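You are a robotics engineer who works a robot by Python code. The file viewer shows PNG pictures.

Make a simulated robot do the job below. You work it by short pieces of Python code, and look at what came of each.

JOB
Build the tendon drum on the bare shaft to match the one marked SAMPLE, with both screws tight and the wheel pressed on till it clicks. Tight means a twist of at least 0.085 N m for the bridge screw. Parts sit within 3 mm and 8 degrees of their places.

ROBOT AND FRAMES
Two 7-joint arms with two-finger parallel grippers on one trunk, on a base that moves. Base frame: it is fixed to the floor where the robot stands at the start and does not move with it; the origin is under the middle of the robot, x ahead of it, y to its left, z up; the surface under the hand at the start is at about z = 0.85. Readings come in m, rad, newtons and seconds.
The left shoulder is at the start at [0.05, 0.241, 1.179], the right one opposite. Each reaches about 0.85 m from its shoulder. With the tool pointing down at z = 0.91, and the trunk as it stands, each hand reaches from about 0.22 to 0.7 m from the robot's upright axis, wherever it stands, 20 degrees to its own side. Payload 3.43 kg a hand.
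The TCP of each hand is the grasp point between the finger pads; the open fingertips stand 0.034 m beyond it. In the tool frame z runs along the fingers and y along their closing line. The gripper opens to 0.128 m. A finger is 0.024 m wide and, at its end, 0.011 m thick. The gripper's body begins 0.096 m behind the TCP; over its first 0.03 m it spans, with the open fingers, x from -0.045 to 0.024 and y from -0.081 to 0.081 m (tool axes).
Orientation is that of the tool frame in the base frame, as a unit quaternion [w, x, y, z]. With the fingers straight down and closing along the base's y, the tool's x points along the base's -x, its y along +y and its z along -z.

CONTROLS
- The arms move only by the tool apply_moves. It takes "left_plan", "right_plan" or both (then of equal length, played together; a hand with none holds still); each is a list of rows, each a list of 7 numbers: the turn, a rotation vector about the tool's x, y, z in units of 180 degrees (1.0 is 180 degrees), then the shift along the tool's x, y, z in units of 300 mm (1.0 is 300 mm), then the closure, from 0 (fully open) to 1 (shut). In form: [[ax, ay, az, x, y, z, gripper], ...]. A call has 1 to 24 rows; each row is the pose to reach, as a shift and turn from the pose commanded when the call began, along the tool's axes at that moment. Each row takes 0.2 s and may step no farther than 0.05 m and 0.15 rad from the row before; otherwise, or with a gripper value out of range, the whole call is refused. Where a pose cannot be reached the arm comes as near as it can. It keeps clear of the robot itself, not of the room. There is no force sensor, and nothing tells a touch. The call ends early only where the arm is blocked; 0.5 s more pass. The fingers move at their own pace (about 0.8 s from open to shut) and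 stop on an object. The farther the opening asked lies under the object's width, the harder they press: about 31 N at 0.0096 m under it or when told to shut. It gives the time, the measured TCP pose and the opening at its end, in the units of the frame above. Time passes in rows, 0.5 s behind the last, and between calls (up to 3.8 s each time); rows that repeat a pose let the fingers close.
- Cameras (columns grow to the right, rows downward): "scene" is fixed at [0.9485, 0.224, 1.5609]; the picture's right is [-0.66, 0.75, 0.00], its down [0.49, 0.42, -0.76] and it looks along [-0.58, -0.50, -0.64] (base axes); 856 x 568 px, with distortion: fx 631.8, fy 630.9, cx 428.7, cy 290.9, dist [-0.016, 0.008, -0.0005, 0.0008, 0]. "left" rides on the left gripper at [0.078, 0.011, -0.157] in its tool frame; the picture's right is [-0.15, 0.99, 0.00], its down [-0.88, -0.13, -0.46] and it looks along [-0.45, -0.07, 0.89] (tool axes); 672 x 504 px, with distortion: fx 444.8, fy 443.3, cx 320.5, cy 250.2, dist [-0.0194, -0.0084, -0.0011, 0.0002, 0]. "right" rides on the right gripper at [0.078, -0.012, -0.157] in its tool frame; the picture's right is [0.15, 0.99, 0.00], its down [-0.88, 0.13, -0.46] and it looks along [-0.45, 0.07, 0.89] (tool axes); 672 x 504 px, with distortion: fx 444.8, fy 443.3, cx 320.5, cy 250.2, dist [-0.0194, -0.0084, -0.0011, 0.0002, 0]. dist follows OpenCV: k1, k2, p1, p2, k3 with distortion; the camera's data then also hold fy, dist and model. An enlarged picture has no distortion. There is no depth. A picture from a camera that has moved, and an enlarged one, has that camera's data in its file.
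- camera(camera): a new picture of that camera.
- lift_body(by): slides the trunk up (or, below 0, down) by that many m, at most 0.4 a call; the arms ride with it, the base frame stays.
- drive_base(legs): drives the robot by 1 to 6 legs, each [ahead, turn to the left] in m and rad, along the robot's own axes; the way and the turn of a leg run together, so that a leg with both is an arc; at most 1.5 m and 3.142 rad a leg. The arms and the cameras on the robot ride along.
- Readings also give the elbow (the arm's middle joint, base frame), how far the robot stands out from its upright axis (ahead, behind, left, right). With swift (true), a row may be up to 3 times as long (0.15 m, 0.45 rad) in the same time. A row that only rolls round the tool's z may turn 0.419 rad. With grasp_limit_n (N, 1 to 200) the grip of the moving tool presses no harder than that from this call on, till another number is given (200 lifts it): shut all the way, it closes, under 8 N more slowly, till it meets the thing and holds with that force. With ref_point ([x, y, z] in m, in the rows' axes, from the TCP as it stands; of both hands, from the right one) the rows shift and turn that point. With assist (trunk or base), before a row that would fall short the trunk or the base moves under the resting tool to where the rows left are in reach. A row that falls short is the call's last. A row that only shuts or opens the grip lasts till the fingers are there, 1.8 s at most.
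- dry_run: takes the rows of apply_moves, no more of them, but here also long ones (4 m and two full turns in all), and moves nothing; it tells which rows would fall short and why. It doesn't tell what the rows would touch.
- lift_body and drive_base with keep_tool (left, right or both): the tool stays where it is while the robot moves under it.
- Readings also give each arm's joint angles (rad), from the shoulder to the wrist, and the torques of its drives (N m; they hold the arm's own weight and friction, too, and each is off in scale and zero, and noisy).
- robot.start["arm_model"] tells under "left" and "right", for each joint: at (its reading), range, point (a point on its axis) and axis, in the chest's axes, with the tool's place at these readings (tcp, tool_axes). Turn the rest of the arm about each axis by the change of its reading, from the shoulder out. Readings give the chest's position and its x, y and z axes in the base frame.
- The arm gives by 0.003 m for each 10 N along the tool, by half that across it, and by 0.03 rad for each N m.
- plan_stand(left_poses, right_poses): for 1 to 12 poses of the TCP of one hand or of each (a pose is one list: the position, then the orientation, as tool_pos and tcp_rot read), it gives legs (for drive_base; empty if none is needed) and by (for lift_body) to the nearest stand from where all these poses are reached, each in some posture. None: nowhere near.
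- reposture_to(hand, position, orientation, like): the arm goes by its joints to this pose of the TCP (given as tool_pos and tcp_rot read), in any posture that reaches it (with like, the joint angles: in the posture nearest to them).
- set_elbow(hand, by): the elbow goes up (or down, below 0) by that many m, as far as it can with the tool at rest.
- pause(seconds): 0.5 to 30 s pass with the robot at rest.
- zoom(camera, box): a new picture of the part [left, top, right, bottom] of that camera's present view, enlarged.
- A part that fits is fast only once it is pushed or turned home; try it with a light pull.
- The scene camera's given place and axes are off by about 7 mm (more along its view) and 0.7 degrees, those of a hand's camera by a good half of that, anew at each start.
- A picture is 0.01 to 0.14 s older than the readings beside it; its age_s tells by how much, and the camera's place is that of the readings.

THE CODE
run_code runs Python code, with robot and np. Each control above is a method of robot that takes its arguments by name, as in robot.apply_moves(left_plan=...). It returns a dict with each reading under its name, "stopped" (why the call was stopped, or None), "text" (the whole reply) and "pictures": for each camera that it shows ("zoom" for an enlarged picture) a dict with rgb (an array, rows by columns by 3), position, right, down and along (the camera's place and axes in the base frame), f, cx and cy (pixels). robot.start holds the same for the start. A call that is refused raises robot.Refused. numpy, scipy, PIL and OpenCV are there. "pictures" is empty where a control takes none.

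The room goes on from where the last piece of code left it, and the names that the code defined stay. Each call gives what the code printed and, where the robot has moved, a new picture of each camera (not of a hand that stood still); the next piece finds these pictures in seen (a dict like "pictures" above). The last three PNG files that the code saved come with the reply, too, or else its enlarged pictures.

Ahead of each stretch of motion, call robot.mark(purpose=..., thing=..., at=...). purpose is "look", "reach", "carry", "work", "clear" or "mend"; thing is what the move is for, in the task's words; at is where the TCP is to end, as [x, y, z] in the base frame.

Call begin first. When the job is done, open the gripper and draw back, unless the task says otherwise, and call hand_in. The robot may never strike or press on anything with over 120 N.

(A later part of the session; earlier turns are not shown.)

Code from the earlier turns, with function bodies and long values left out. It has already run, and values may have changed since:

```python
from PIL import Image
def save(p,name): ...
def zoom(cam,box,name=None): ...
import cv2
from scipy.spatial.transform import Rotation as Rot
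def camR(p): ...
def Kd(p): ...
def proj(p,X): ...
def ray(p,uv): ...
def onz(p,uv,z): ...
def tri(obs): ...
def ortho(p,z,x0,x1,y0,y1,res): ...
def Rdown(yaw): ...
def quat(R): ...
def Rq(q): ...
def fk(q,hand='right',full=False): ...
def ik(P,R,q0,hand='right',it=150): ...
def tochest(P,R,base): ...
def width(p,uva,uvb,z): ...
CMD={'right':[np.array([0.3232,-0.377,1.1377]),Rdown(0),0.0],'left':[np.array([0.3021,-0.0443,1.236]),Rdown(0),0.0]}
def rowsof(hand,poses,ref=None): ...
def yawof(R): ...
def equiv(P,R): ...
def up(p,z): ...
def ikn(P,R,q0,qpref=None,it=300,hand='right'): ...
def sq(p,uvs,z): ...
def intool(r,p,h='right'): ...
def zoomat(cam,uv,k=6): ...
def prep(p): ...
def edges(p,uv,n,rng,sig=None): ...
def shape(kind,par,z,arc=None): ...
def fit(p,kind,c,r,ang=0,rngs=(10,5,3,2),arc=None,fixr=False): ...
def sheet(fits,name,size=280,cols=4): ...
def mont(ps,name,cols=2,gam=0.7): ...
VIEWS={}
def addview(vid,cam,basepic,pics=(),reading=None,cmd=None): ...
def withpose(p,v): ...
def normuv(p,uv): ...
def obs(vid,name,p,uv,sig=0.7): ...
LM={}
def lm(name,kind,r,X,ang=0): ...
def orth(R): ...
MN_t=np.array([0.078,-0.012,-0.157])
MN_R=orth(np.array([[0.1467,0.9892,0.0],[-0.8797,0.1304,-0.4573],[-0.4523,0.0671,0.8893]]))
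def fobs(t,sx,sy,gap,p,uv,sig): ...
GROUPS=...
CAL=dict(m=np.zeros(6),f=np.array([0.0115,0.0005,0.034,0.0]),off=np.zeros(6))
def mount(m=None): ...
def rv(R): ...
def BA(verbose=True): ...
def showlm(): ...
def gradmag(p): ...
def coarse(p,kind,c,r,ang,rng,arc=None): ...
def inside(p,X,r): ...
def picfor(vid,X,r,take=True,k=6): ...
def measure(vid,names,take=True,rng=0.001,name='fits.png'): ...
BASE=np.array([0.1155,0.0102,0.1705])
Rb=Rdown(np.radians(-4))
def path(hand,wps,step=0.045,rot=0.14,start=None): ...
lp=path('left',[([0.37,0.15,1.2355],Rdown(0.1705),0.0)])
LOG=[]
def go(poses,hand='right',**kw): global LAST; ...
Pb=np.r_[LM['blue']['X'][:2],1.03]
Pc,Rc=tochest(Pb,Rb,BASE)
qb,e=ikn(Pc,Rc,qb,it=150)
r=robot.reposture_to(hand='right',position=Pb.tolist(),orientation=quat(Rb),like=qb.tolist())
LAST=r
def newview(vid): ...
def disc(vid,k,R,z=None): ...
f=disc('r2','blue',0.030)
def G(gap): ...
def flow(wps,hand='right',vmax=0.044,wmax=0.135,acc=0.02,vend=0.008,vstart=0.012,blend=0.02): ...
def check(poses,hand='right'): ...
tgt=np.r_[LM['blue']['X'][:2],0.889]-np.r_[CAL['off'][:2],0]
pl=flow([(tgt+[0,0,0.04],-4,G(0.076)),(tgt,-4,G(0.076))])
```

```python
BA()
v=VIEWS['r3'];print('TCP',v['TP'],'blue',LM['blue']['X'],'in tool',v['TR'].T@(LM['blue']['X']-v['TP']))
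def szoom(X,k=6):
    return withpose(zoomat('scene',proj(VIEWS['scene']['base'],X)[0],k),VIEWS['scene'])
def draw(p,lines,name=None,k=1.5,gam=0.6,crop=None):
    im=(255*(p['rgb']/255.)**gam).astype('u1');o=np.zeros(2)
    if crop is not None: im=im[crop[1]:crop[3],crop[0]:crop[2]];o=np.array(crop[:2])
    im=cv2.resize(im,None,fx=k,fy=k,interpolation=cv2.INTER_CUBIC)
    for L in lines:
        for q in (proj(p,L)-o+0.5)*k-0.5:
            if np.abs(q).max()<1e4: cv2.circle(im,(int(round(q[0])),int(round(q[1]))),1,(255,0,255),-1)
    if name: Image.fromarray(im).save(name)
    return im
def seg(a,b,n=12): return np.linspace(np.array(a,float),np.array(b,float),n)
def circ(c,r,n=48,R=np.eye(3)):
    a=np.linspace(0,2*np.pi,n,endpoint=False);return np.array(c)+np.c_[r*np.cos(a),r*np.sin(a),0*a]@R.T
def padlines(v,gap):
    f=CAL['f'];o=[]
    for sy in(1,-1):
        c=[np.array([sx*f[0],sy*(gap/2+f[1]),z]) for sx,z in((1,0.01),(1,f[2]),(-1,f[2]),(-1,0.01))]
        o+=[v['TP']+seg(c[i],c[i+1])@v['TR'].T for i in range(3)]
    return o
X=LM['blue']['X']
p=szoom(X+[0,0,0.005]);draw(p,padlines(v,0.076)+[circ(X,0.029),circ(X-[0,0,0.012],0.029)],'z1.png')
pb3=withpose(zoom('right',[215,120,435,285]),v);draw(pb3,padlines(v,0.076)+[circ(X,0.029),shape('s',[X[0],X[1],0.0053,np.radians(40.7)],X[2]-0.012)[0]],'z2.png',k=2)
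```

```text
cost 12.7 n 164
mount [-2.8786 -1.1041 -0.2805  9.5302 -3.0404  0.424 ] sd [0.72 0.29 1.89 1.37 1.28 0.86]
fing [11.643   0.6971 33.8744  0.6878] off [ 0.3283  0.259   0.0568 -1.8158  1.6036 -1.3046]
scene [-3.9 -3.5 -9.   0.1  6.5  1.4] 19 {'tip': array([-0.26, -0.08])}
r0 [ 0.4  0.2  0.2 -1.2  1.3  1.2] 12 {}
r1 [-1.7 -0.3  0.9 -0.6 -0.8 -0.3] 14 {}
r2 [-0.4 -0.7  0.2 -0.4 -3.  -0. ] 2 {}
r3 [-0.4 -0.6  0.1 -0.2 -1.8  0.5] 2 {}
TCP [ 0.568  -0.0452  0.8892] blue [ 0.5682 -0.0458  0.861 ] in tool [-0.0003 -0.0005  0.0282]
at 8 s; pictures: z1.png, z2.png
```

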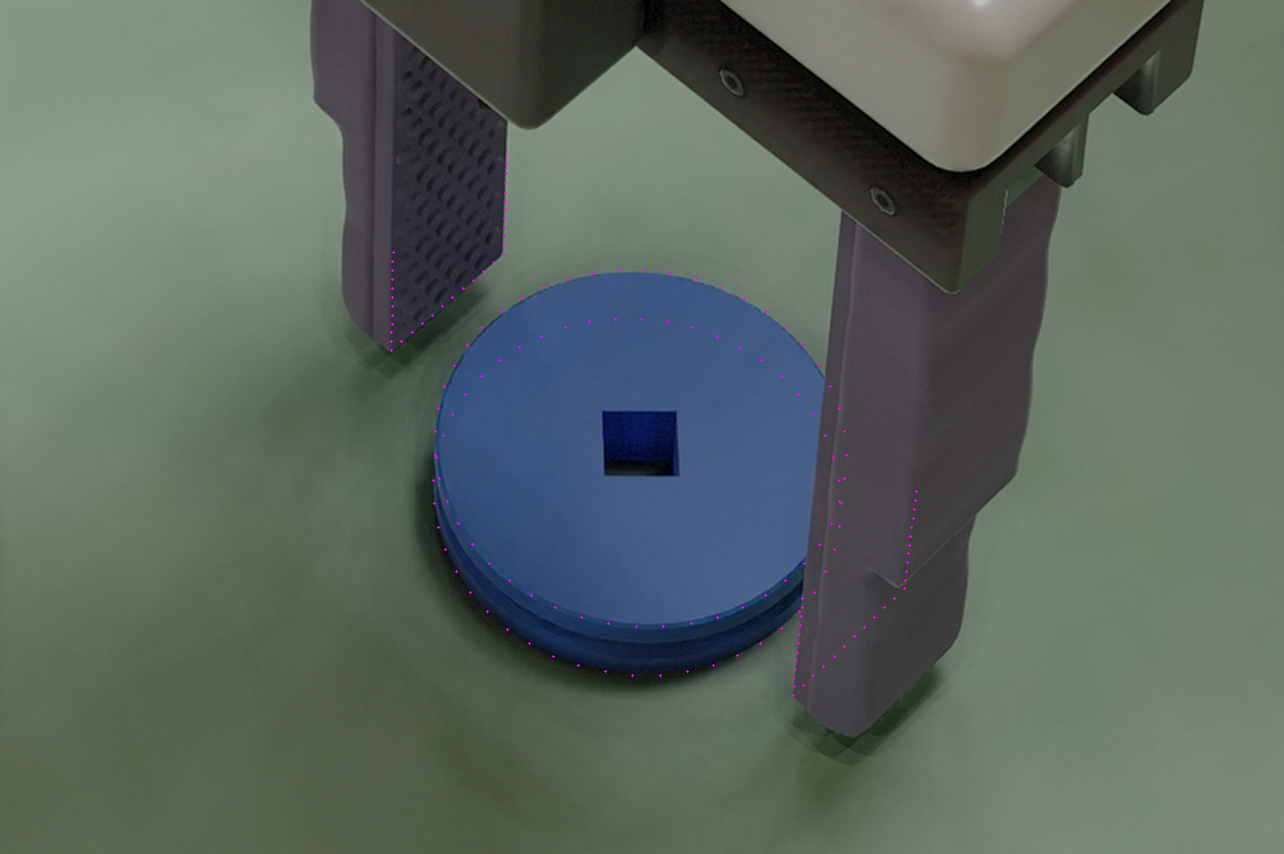

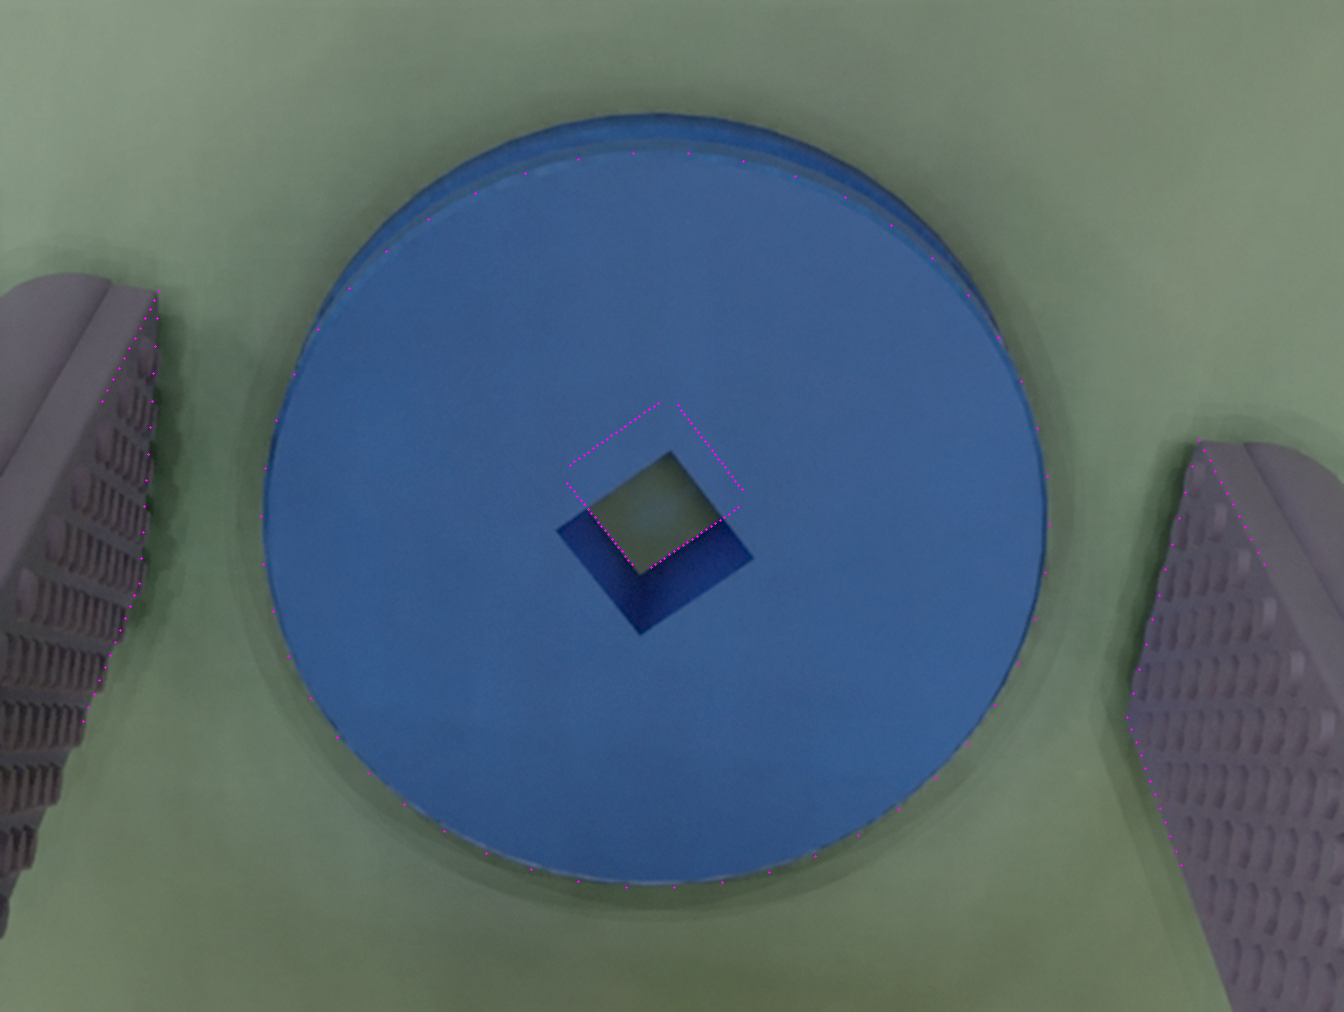

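```python
ZT=0.849
P=CMD['right'][0]+[0.0002,-0.0005,-0.0047]
robot.mark(purpose='reach',thing='large blue disc',at=P.tolist())
go([(P,Rb,G(0.070)),(P,Rb,1.0)],grasp_limit_n=15)
```

```text
t 9.7 cmd [ 0.568  -0.0462  0.8843] yaw -4.0 err mm [-0.6  0.8 -0.4] mrad [-2.  4. -2.] gap 0.0571
  q [1.564, 0.604, -1.751, 1.813, 1.524, -1.396, 1.457] tau [14.55, -0.14, 8.28, -0.03, 0.02, -0.05, -0.05] chest z 1.1806
   ["right joints allow a turn about the tool's z of: [1.571, -4.363]"]
at 10 s; pictures: scene, right
```

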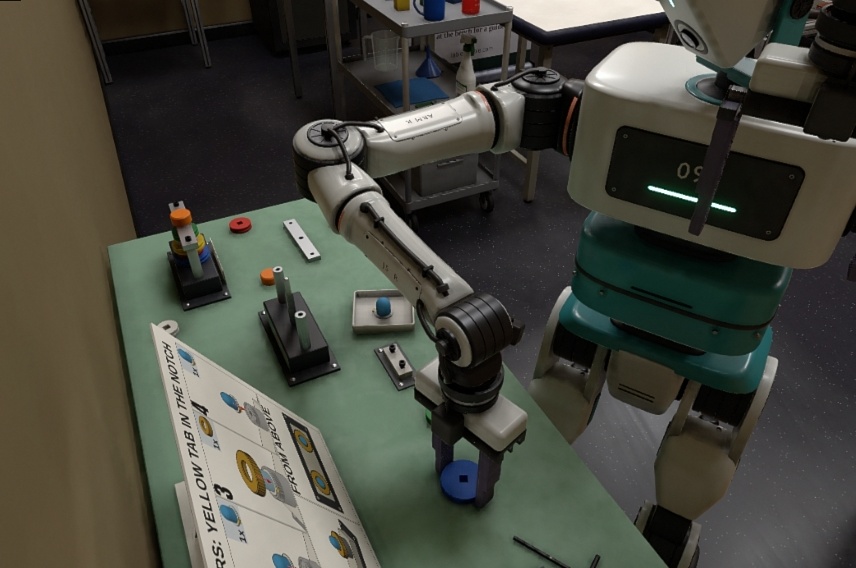

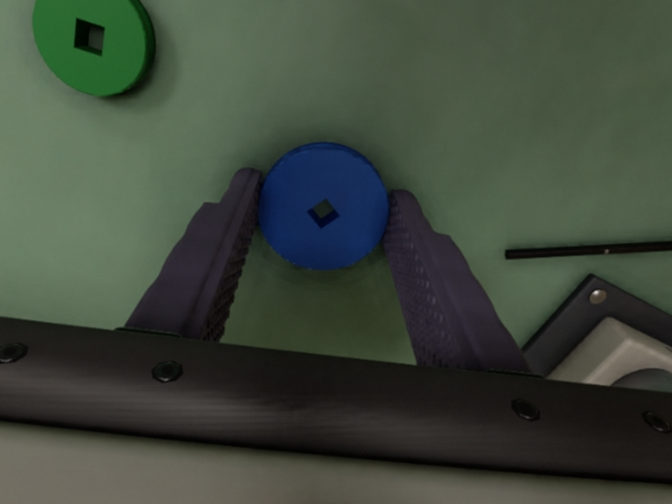

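```python
def handpose(p,TP=np.zeros(3),TR=Rdown(0)):
    p=dict(p);mt,mR=mount();p['position']=TP+TR@mt;p['right'],p['down'],p['along']=mR@TR.T;return p
def held(zt,ang,R,name='z1.png'):
    """hole of the held disc, in a frame at the TCP with the base's axes at yaw 0"""
    p=handpose(zoom('right',[235,145,411,277]))
    c=coarse(p,'s',np.array([0,0,-zt]),0.00528,np.radians(ang),0.004)
    f=fit(p,'s',c,0.00528,np.radians(ang),rngs=(6,4,2))
    g=fit(p,'c',f['c'],R,rngs=(5,3,2))
    print('held hole',f['c']*1000,'r',round(f['r']*1000,3),'ang',round(np.degrees(f['ang']),2),'rim',g['c']*1000,round(g['r']*1000,3))
    if name: sheet([('hole',f),('rim',g)],name,size=400,cols=2)
    return f,g
hf,hg=held(0.0235,44.7,0.0288)
LM['blue']['on']=False
AX=(LM['postR']['X']+LM['postL']['X'])/2;d=LM['postL']['X']-LM['postR']['X'];BANG=np.degrees(np.arctan2(d[1],d[0]));print(AX,LM['tip']['X'],BANG,np.linalg.norm(d))
def Rz(deg): return Rot.from_euler('z',np.radians(deg)).as_matrix()
yaw=BANG-np.degrees(hf['ang'])
tgt=np.r_[AX[:2],LM['tip']['X'][2]+0.006+0.012]-Rz(yaw)@hf['c']-CAL['off'][:3];print(yaw,tgt)
P=CMD['right'][0]
pl=flow([(P+[0,0,0.04],-4,1),([0.555,-0.2,1.025],8,1),(np.r_[tgt[:2],1.035],yaw,1),(tgt,yaw,1)])
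print(len(pl),check(pl))
```

```text
held hole [  0.7515  -0.0393 -23.5   ] r 5.288 ang 44.82 rim [  0.5773  -0.0769 -23.5   ] 29.001
[ 0.5388 -0.4049  0.953 ] [ 0.5389 -0.4049  0.9769] 67.42869699304593 0.11582180041609455
22.613478090873052 [ 0.5378 -0.4054  1.0183]
13 every row is in reach
at 10 s; pictures: scene, z1.png
```

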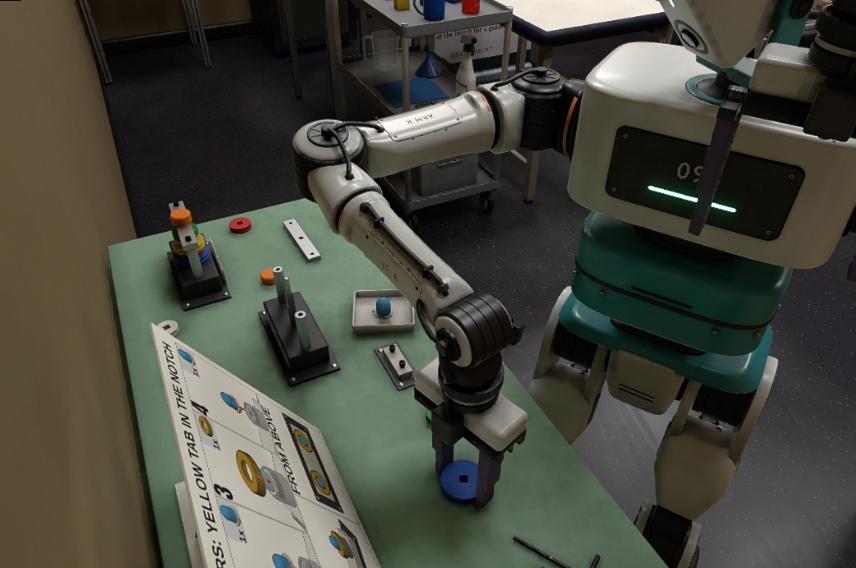

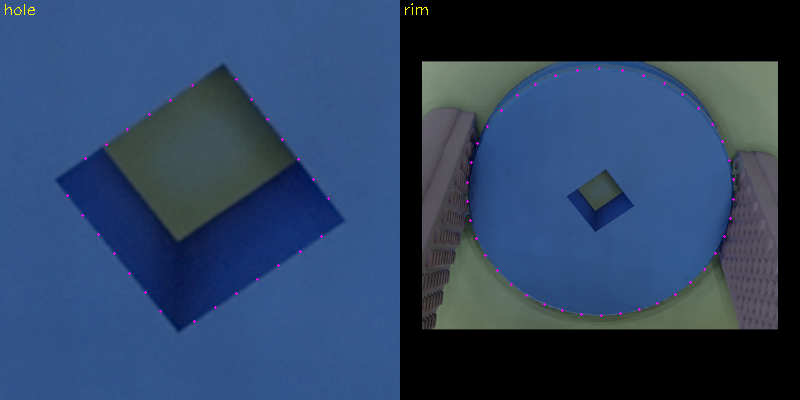

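```python
robot.mark(purpose='carry',thing='large blue disc',at=tgt.tolist())
go(pl)
v=newview('r4')
FIX=['postR','postL','rvA','rvB','rvC','rvD','hvA','hvB','hvC','hvD','s1','s2','white']
measure('r4',FIX,rng=0.003,name='z1.png');
```

```text
t 12.8 cmd [ 0.5378 -0.4054  1.0183] yaw 22.6 err mm [ 1.3  0.1 -1.3] mrad [2. 2. 2.] gap 0.0175
  q [1.73, 1.592, -1.487, 1.89, 1.648, -1.801, 0.082] tau [6.43, -1.19, 8.07, -0.84, -0.02, -0.13, -0.05] chest z 1.1806
   ["right joints allow a turn about the tool's z of: [2.793, -2.967]"]
at 13 s; pictures: scene, right, z1.png
```

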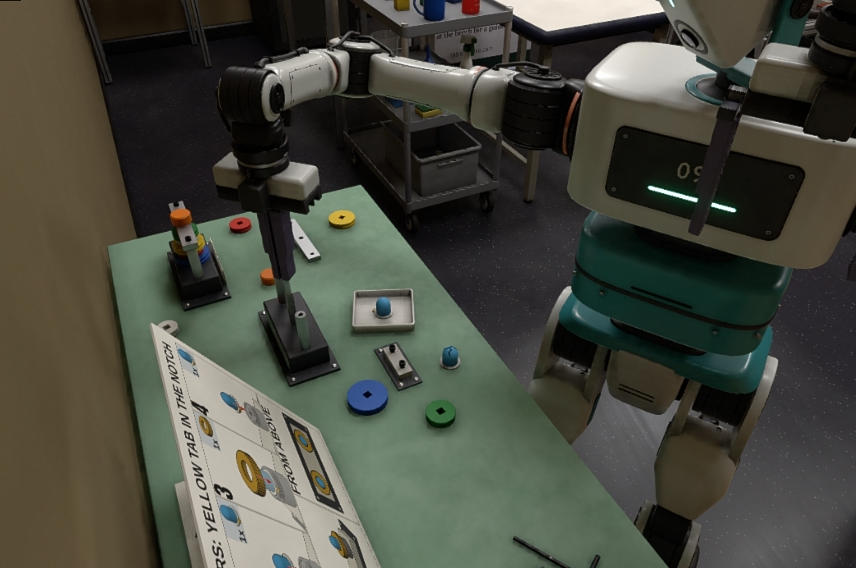

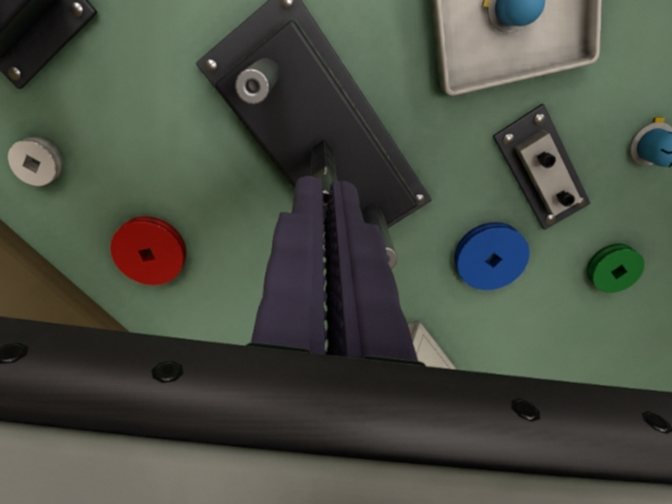

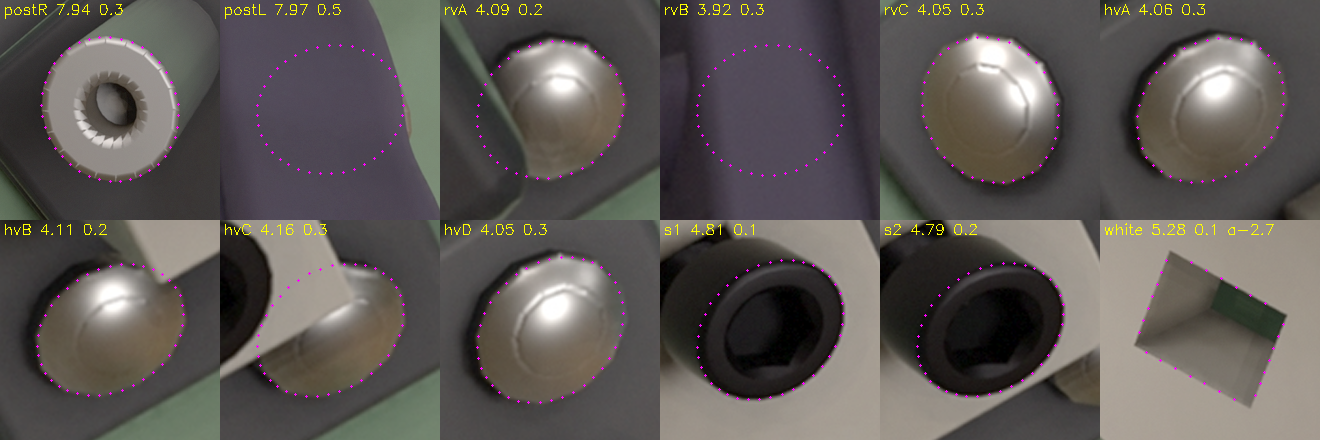

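```python
for k in ('postL','rvB','hvC'): VIEWS['r4']['obs'].pop(k)
VIEWS['r4']['obs']['rvA']=(VIEWS['r4']['obs']['rvA'][0],3/2650)
measure('r4',['green'],name='z2.png')
BA()
v=VIEWS['r4']
c=robot.camera(camera='right');print(c['text'])
X=onz(v['base'],[493.5,260],0.861);print(X)
ps=szoom(X);
best=None
for a in range(0,90,10):
    f=fit(ps,'s',coarse(ps,'s',X,0.00528,np.radians(a),0.003),0.00528,np.radians(a),rngs=(6,4,2))
    if abs(f['r']-0.00528)<0.0002 and (best is None or f['med']<best['med']): best=f
print(best['c'],np.degrees(best['ang']),best['r'],best['med'])
lm('blue2','s',0.00528,best['c'],np.degrees(best['ang']));GROUPS[3].append('blue2');VIEWS['scene']['pics'].append(ps);obs('scene','blue2',ps,best['uv'])
measure('r4',['blue2'],name='z2.png')
BA();showlm()
Xr=onz(v['base'],[147,255],0.861);p=picfor('r4',Xr,0.03,k=4);f=fit(p,'c',Xr,0.025,rngs=(20,10,5,2));print('other red',f['c'],f['r'])
pf=withpose(zoom('right',[250,150,418,276]),v)
mont([ps,pf,p],'z1.png')
```

```text
cost 16.6 n 196
mount [-2.7532 -1.1219 -0.4961  9.6811 -3.0266  0.2955] sd [0.7  0.26 1.86 1.33 1.08 0.81]
fing [11.6599  0.7837 33.8926  0.7329] off [ 0.6402  0.2728 -0.4351 -0.9457  1.9139 -0.1441]
scene [-4.9 -3.7 -8.5 -0.1  5.2  0.7] 19 {'tip': array([-0.29, -0.09]), 'rvA': array([0.28, 0.12]), 'rvC': array([ 0.51, -0.2 ]), 's1': array([0.03, 0.36])}
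r0 [ 0.3  0.3  0.  -1.   1.6  1. ] 12 {}
r1 [-1.9 -0.   0.9 -1.1 -0.8 -1.3] 14 {}
r2 [-0.4 -0.7 -0.  -0.4 -2.9 -0.1] 2 {}
r3 [-0.3 -0.6  0.1 -0.1 -1.7  0.5] 2 {}
r4 [ 0.4 -0.9  0.5  1.4 -0.4 -0. ] 10 {}
taken
[ 0.55   -0.2349  0.861 ]
[ 0.5501 -0.2353  0.861 ] 85.67411080914025 0.005244747550333126 0.030237516968474536
cost 16.8 n 201
mount [-2.7489 -1.1279 -0.5135  9.6748 -3.0523  0.2944] sd [0.7  0.26 1.86 1.33 1.08 0.81]
fing [11.6609  0.789  33.8911  0.7313] off [ 0.6387  0.2727 -0.4352 -0.9383  1.9177 -0.133 ]
scene [-4.9 -3.6 -8.7 -0.2  5.4  0.8] 20 {'tip': array([-0.31, -0.1 ]), 'rvA': array([0.26, 0.12]), 'rvC': array([ 0.49, -0.19]), 's1': array([0.01, 0.39])}
r0 [ 0.3  0.4  0.1 -1.   1.6  1. ] 12 {}
r1 [-1.9 -0.   0.9 -1.1 -0.8 -1.4] 14 {}
r2 [-0.4 -0.7 -0.  -0.4 -2.9 -0. ] 2 {}
r3 [-0.3 -0.6  0.1 -0.1 -1.7  0.6] 2 {}
r4 [ 0.4 -0.9  0.5  1.5 -0.4 -0.1] 11 {}
postR [ 0.5161 -0.4581  0.9534] 8.0 0.0
postL [ 0.5606 -0.3513  0.9534] 8.0 0.0
tip [ 0.5385 -0.4047  0.9773] 2.3 0.0
rvA [ 0.5405 -0.3169  0.8568] 4.0 0.0
rvB [ 0.5995 -0.3416  0.8568] 4.0 0.0
rvC [ 0.5365 -0.4926  0.8567] 4.0 0.0
hvA [ 0.47   -0.2885  0.8548] 4.0 0.0
hvB [ 0.5    -0.2167  0.8548] 4.0 0.0
hvC [ 0.4779 -0.2075  0.8548] 4.0 0.0
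s1 [ 0.4669 -0.2647  0.8761] 4.8 0.0
s2 [ 0.4808 -0.2316  0.8761] 4.8 0.0
green [ 0.5042 -0.1372  0.8614] 5.27 -13.8
white [ 0.663  -0.5763  0.8614] 5.27 -2.6
hvD [ 0.4479 -0.2793  0.8548] 4.0 0.0
rvD [ 0.4774 -0.4681  0.8568] 4.0 0.0
brA [ 0.3386 -0.6627  0.8597] 3.55 0.0
brM [ 0.3581 -0.6082  0.8597] 4.55 0.0
brB [ 0.3776 -0.5537  0.8597] 3.55 0.0
red [ 0.4056 -0.7357  0.8614] 5.27 -13.9
yellow [ 0.2599 -0.6004  0.8614] 5.27 14.2
blue2 [ 0.5502 -0.235   0.8614] 5.28 85.7
other red [ 0.6903 -0.4766  0.861 ] 0.028912779685991243
at 13 s; pictures: z2.png, z1.png
```

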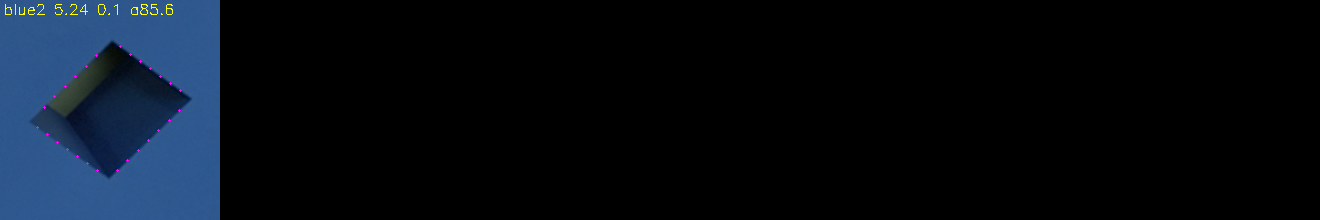

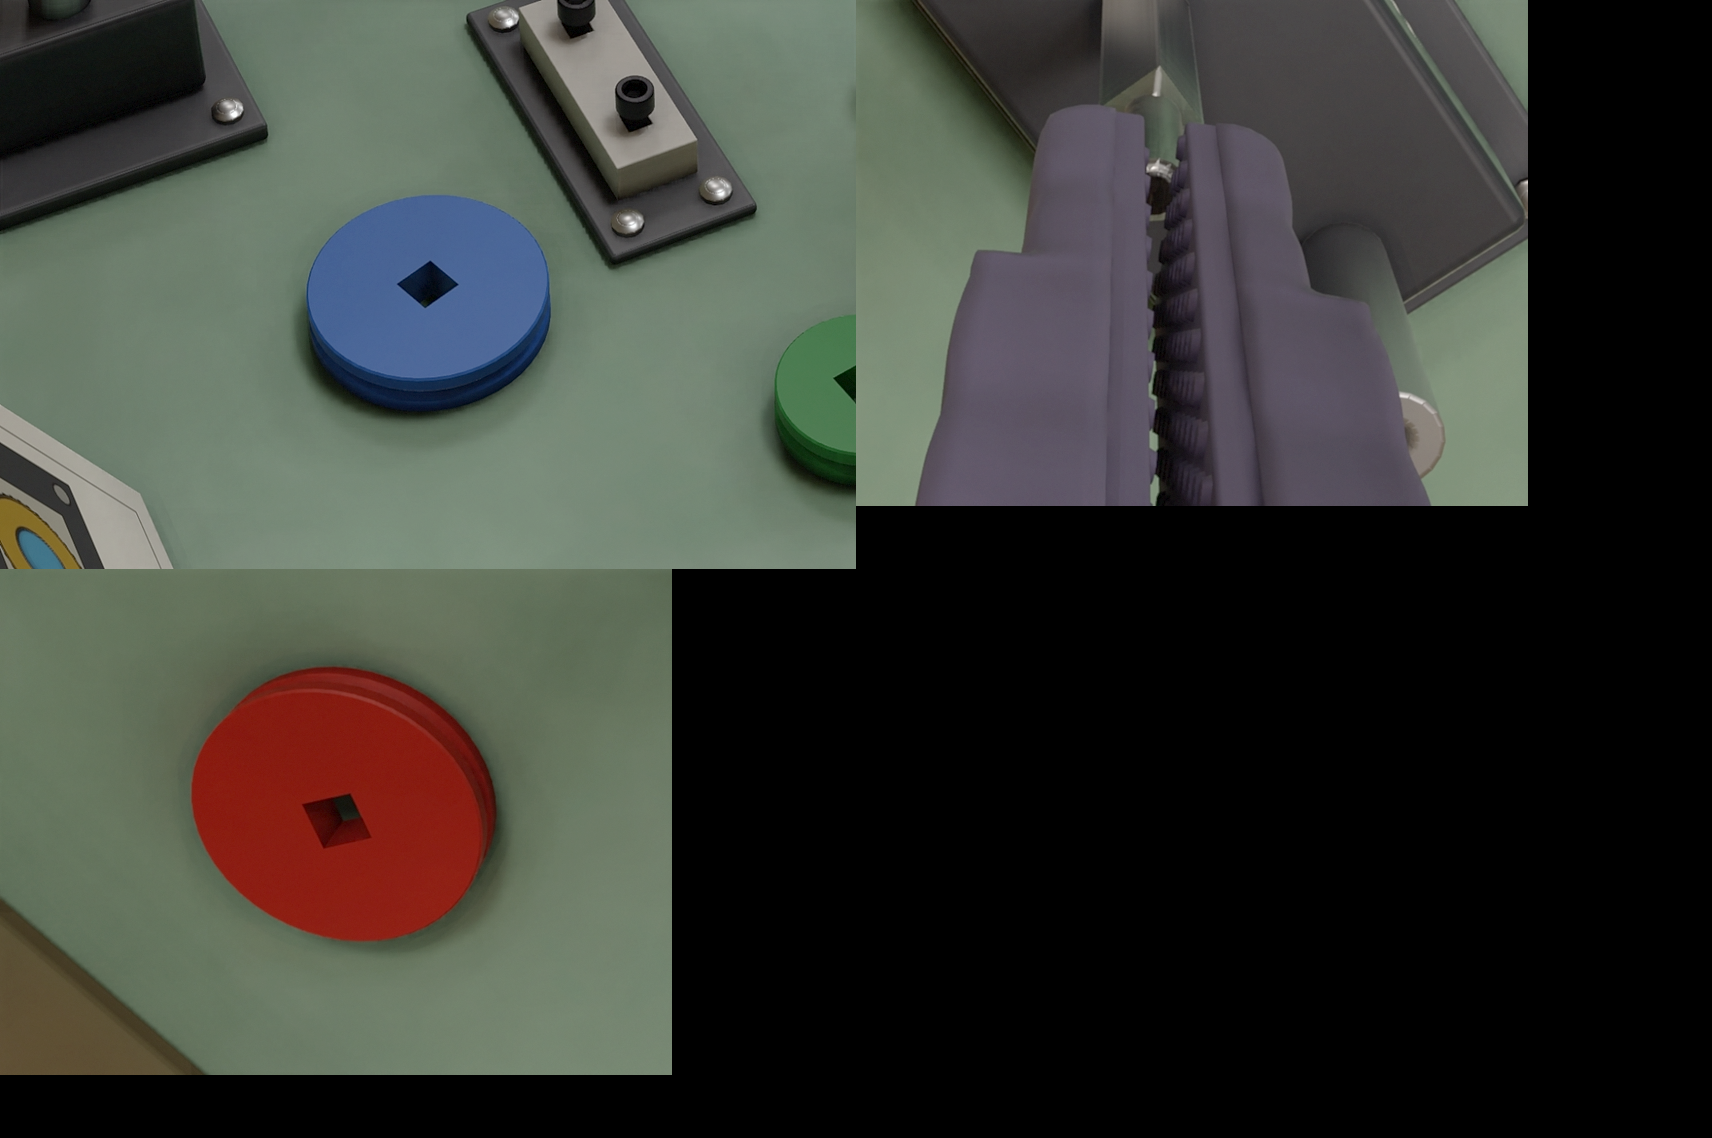

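```python
X=LM['blue2']['X'];ZT=X[2]-0.012
tgt=np.r_[X[:2]-CAL['off'][:2],ZT+0.0339+0.004]
pl=flow([([0.546,-0.29,1.02],27,G(0.072)),(tgt+[0,0,0.06],30,G(0.072)),(tgt,30,G(0.072))])
print(len(pl),check(pl))
robot.mark(purpose='mend',thing='large blue disc that slipped',at=tgt.tolist())
go(pl,grasp_limit_n=200)
v=newview('r5')
measure('r5',['blue2','green','hvA','hvB','hvC','hvD','s1','s2','rvA','rvB'],rng=0.003,name='z1.png');
```

```text
9 every row is in reach
t 15.7 cmd [ 0.5495 -0.2353  0.8873] yaw 30.0 err mm [0.7 1.  0.2] mrad [ 1. -2.  2.] gap 0.0721
  q [1.541, 1.21, -1.733, 2.056, 1.471, -1.408, 0.499] tau [10.69, 0.62, 7.79, 0.67, -0.02, -0.01, -0.06] chest z 1.181
   ["right joints allow a turn about the tool's z of: [2.443, -3.491]"]
at 16 s; pictures: scene, right, z1.png
```

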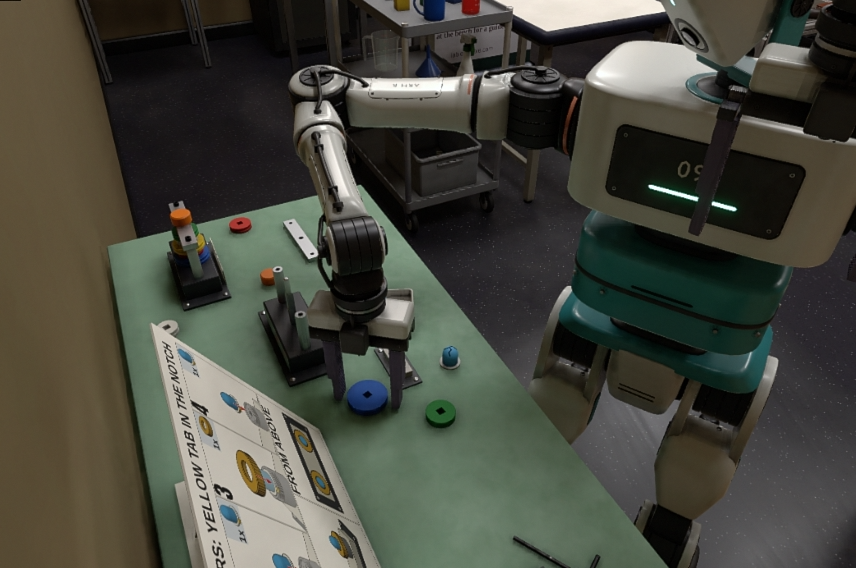

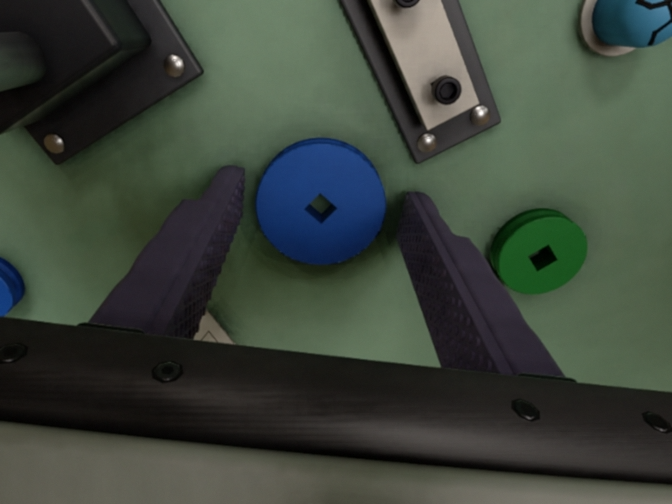

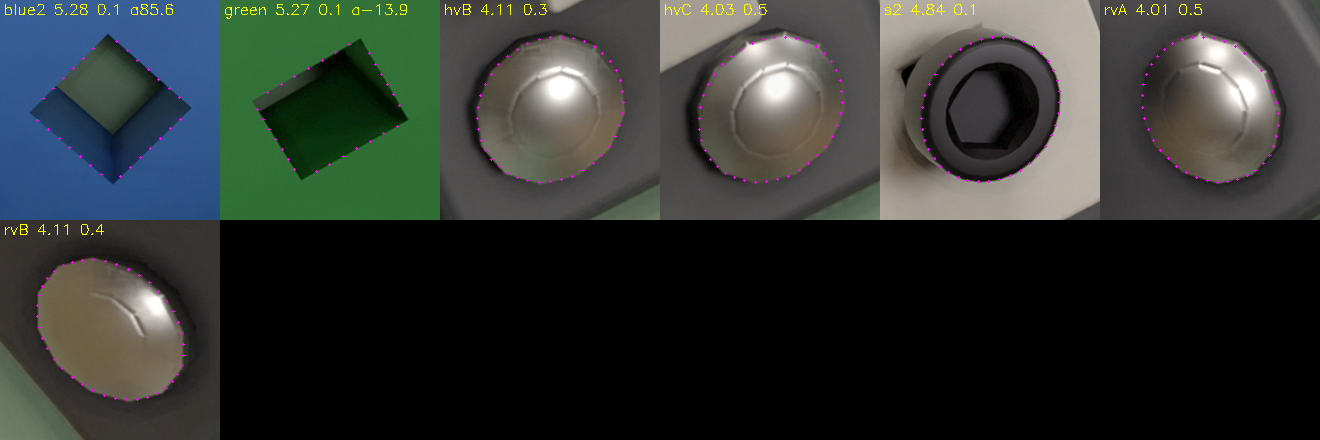

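```python
BA()
v=VIEWS['r5'];X=LM['blue2']['X'];print('TCP',v['TP'],'blue',X,'in tool',v['TR'].T@(X-v['TP']), 'tilt',rv(v['TR']@CMD['right'][1].T))
p=szoom(X+[0,0,0.005]);draw(p,padlines(v,0.0721)+[circ(X,0.029),circ(X-[0,0,0.012],0.029)],'z1.png')
want=np.r_[X[:2],X[2]-0.012+0.0339+0.0008]
P=CMD['right'][0]+(want-v['TP']);print(P)
R=CMD['right'][1]
robot.mark(purpose='mend',thing='large blue disc that slipped',at=P.tolist())
go([(P,R,G(0.066)),(P,R,1.0)])
hf,hg=held(0.0227,55.6,0.029,'z2.png')
p=szoom(X+[0,0,0.005]);draw(p,[],'z3.png')
```

```text
cost 20.2 n 227
mount [-2.8689 -1.0628 -0.3089  9.4799 -2.8268  0.2594] sd [0.66 0.25 1.77 1.27 1.04 0.8 ]
fing [11.6484  0.7036 33.8746  0.6354] off [ 0.5312  0.6703 -0.3113 -0.8243  1.2731  0.4571]
scene [-4.6 -3.6 -8.9 -0.2  5.6  0.6] 20 {'tip': array([-0.32, -0.1 ]), 'rvC': array([ 0.48, -0.17]), 's1': array([-0.01,  0.38])}
r0 [ 0.4  0.4  0.1 -0.8  1.7  1. ] 12 {}
r1 [-1.9  0.   1.  -0.9 -0.7 -1.3] 14 {}
r2 [-0.5 -0.6  0.  -0.4 -3.   0. ] 2 {}
r3 [-0.4 -0.5  0.1 -0.1 -1.8  0.6] 2 {}
r4 [ 0.4 -0.9  0.5  1.8 -0.3 -0. ] 11 {}
r5 [ 0.6 -1.2 -0.1 -0.5 -0.9 -0.8] 7 {}
TCP [ 0.5498 -0.2335  0.8872] blue [ 0.5502 -0.2349  0.8612] in tool [ 0.0004 -0.0014  0.026 ] tilt [-0.0006 -0.0013  0.0027]
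[ 0.5499 -0.2367  0.884 ]
t 16.9 cmd [ 0.5499 -0.2367  0.884 ] yaw 30.0 err mm [-0.3  0.4  0.9] mrad [ 2. -1.  2.] gap 0.0562
  q [1.532, 1.215, -1.735, 2.053, 1.464, -1.4, 0.492] tau [10.09, 0.62, 7.59, 0.47, -0.06, -0.01, -0.03] chest z 1.181
   ["right joints allow a turn about the tool's z of: [2.443, -3.491]"]
held hole [  0.1034  -0.0618 -22.7   ] r 5.269 ang 55.26 rim [ -0.0996  -0.0806 -22.7   ] 28.931
at 17 s; pictures: scene, right, z1.png, z2.png, z3.png
```

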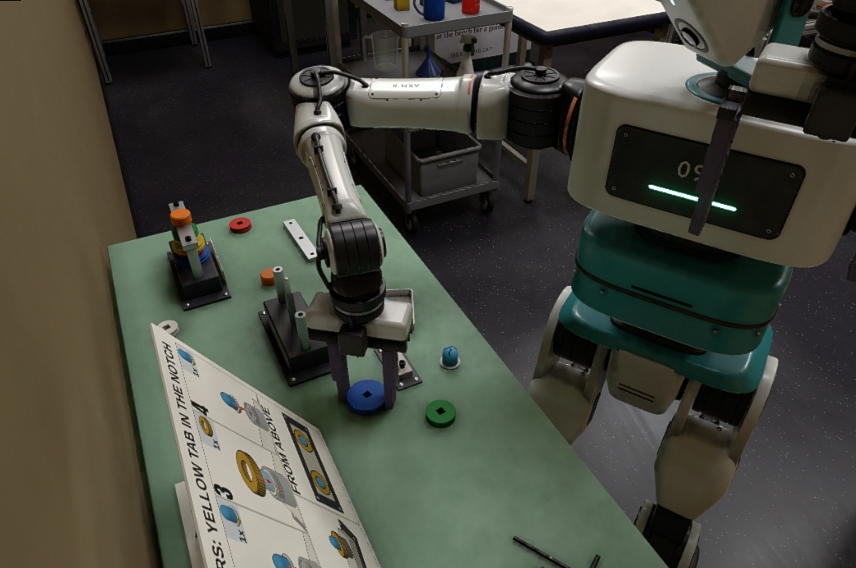

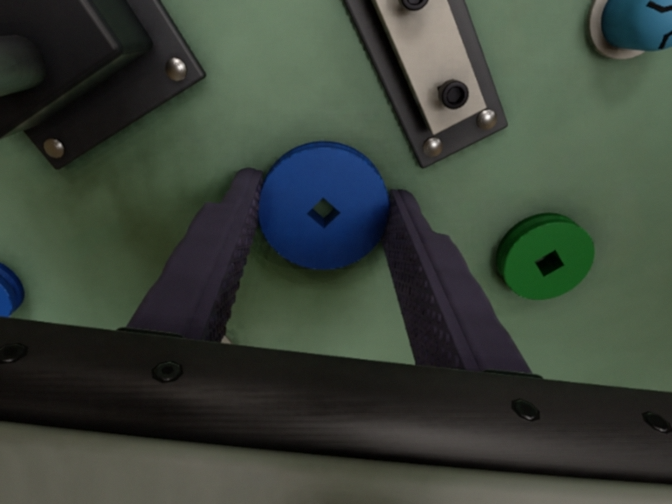

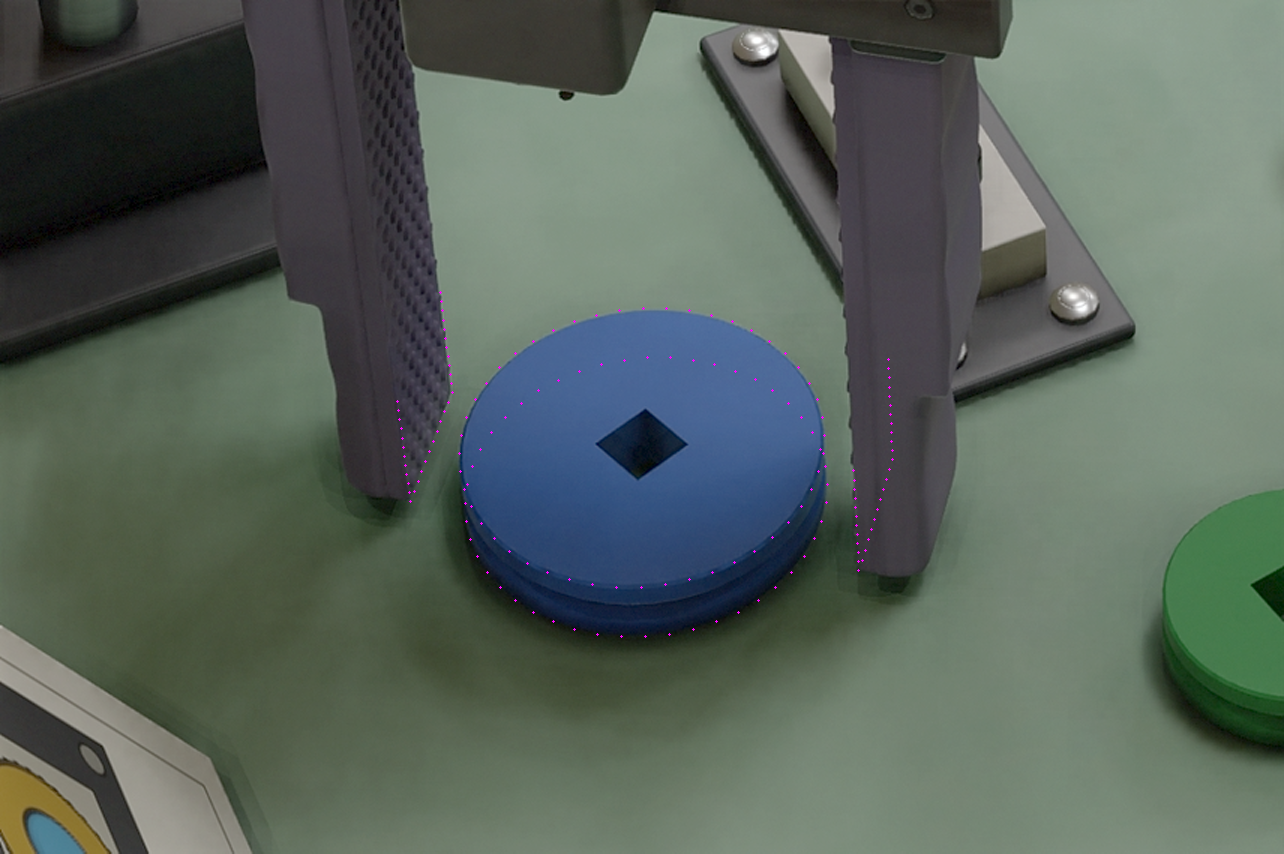

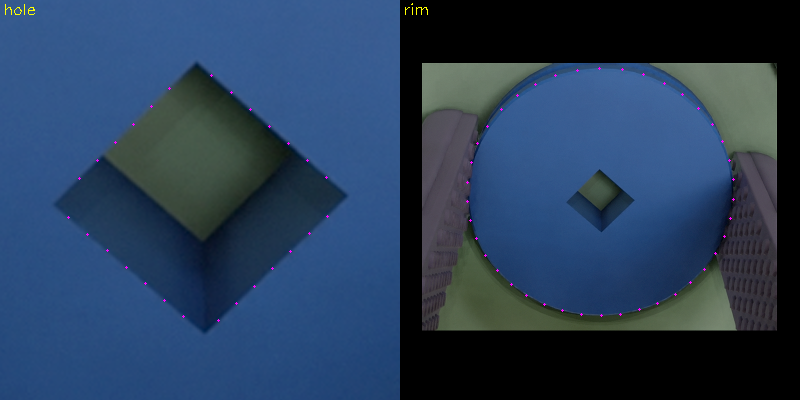

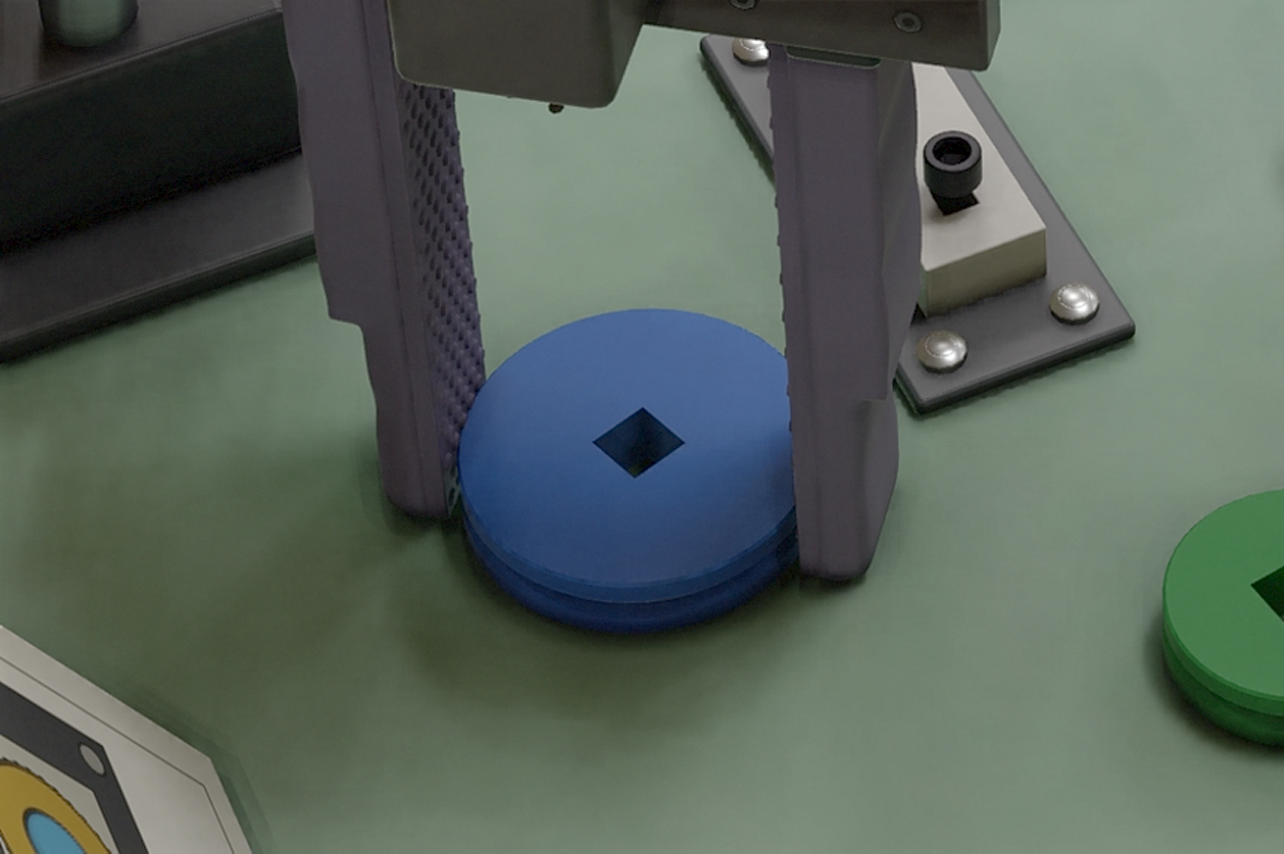

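```python
P=CMD['right'][0]+[0,0,0.015]
robot.mark(purpose='carry',thing='large blue disc',at=P.tolist())
go([(P-[0,0,0.008],R,1.0),(P,R,1.0)])
hf,hg=held(0.0227,55.6,0.029,'z2.png')
p=szoom(X+[0,0,0.015]);draw(p,[],'z3.png')
```

```text
t 17.8 cmd [ 0.5499 -0.2367  0.899 ] yaw 30.0 err mm [-0.8  0.3  0.6] mrad [0. 0. 2.] gap 0.0562
  q [1.557, 1.225, -1.712, 2.065, 1.492, -1.436, 0.49] tau [10.92, 0.4, 8.2, 0.59, 0.01, -0.13, 0.03] chest z 1.181
   ["right joints allow a turn about the tool's z of: [2.443, -3.491]"]
held hole [  0.1013  -0.0588 -22.7   ] r 5.27 ang 55.26 rim [ -0.1303  -0.1251 -22.7   ] 28.903
at 18 s; pictures: scene, right, z2.png, z3.png
```

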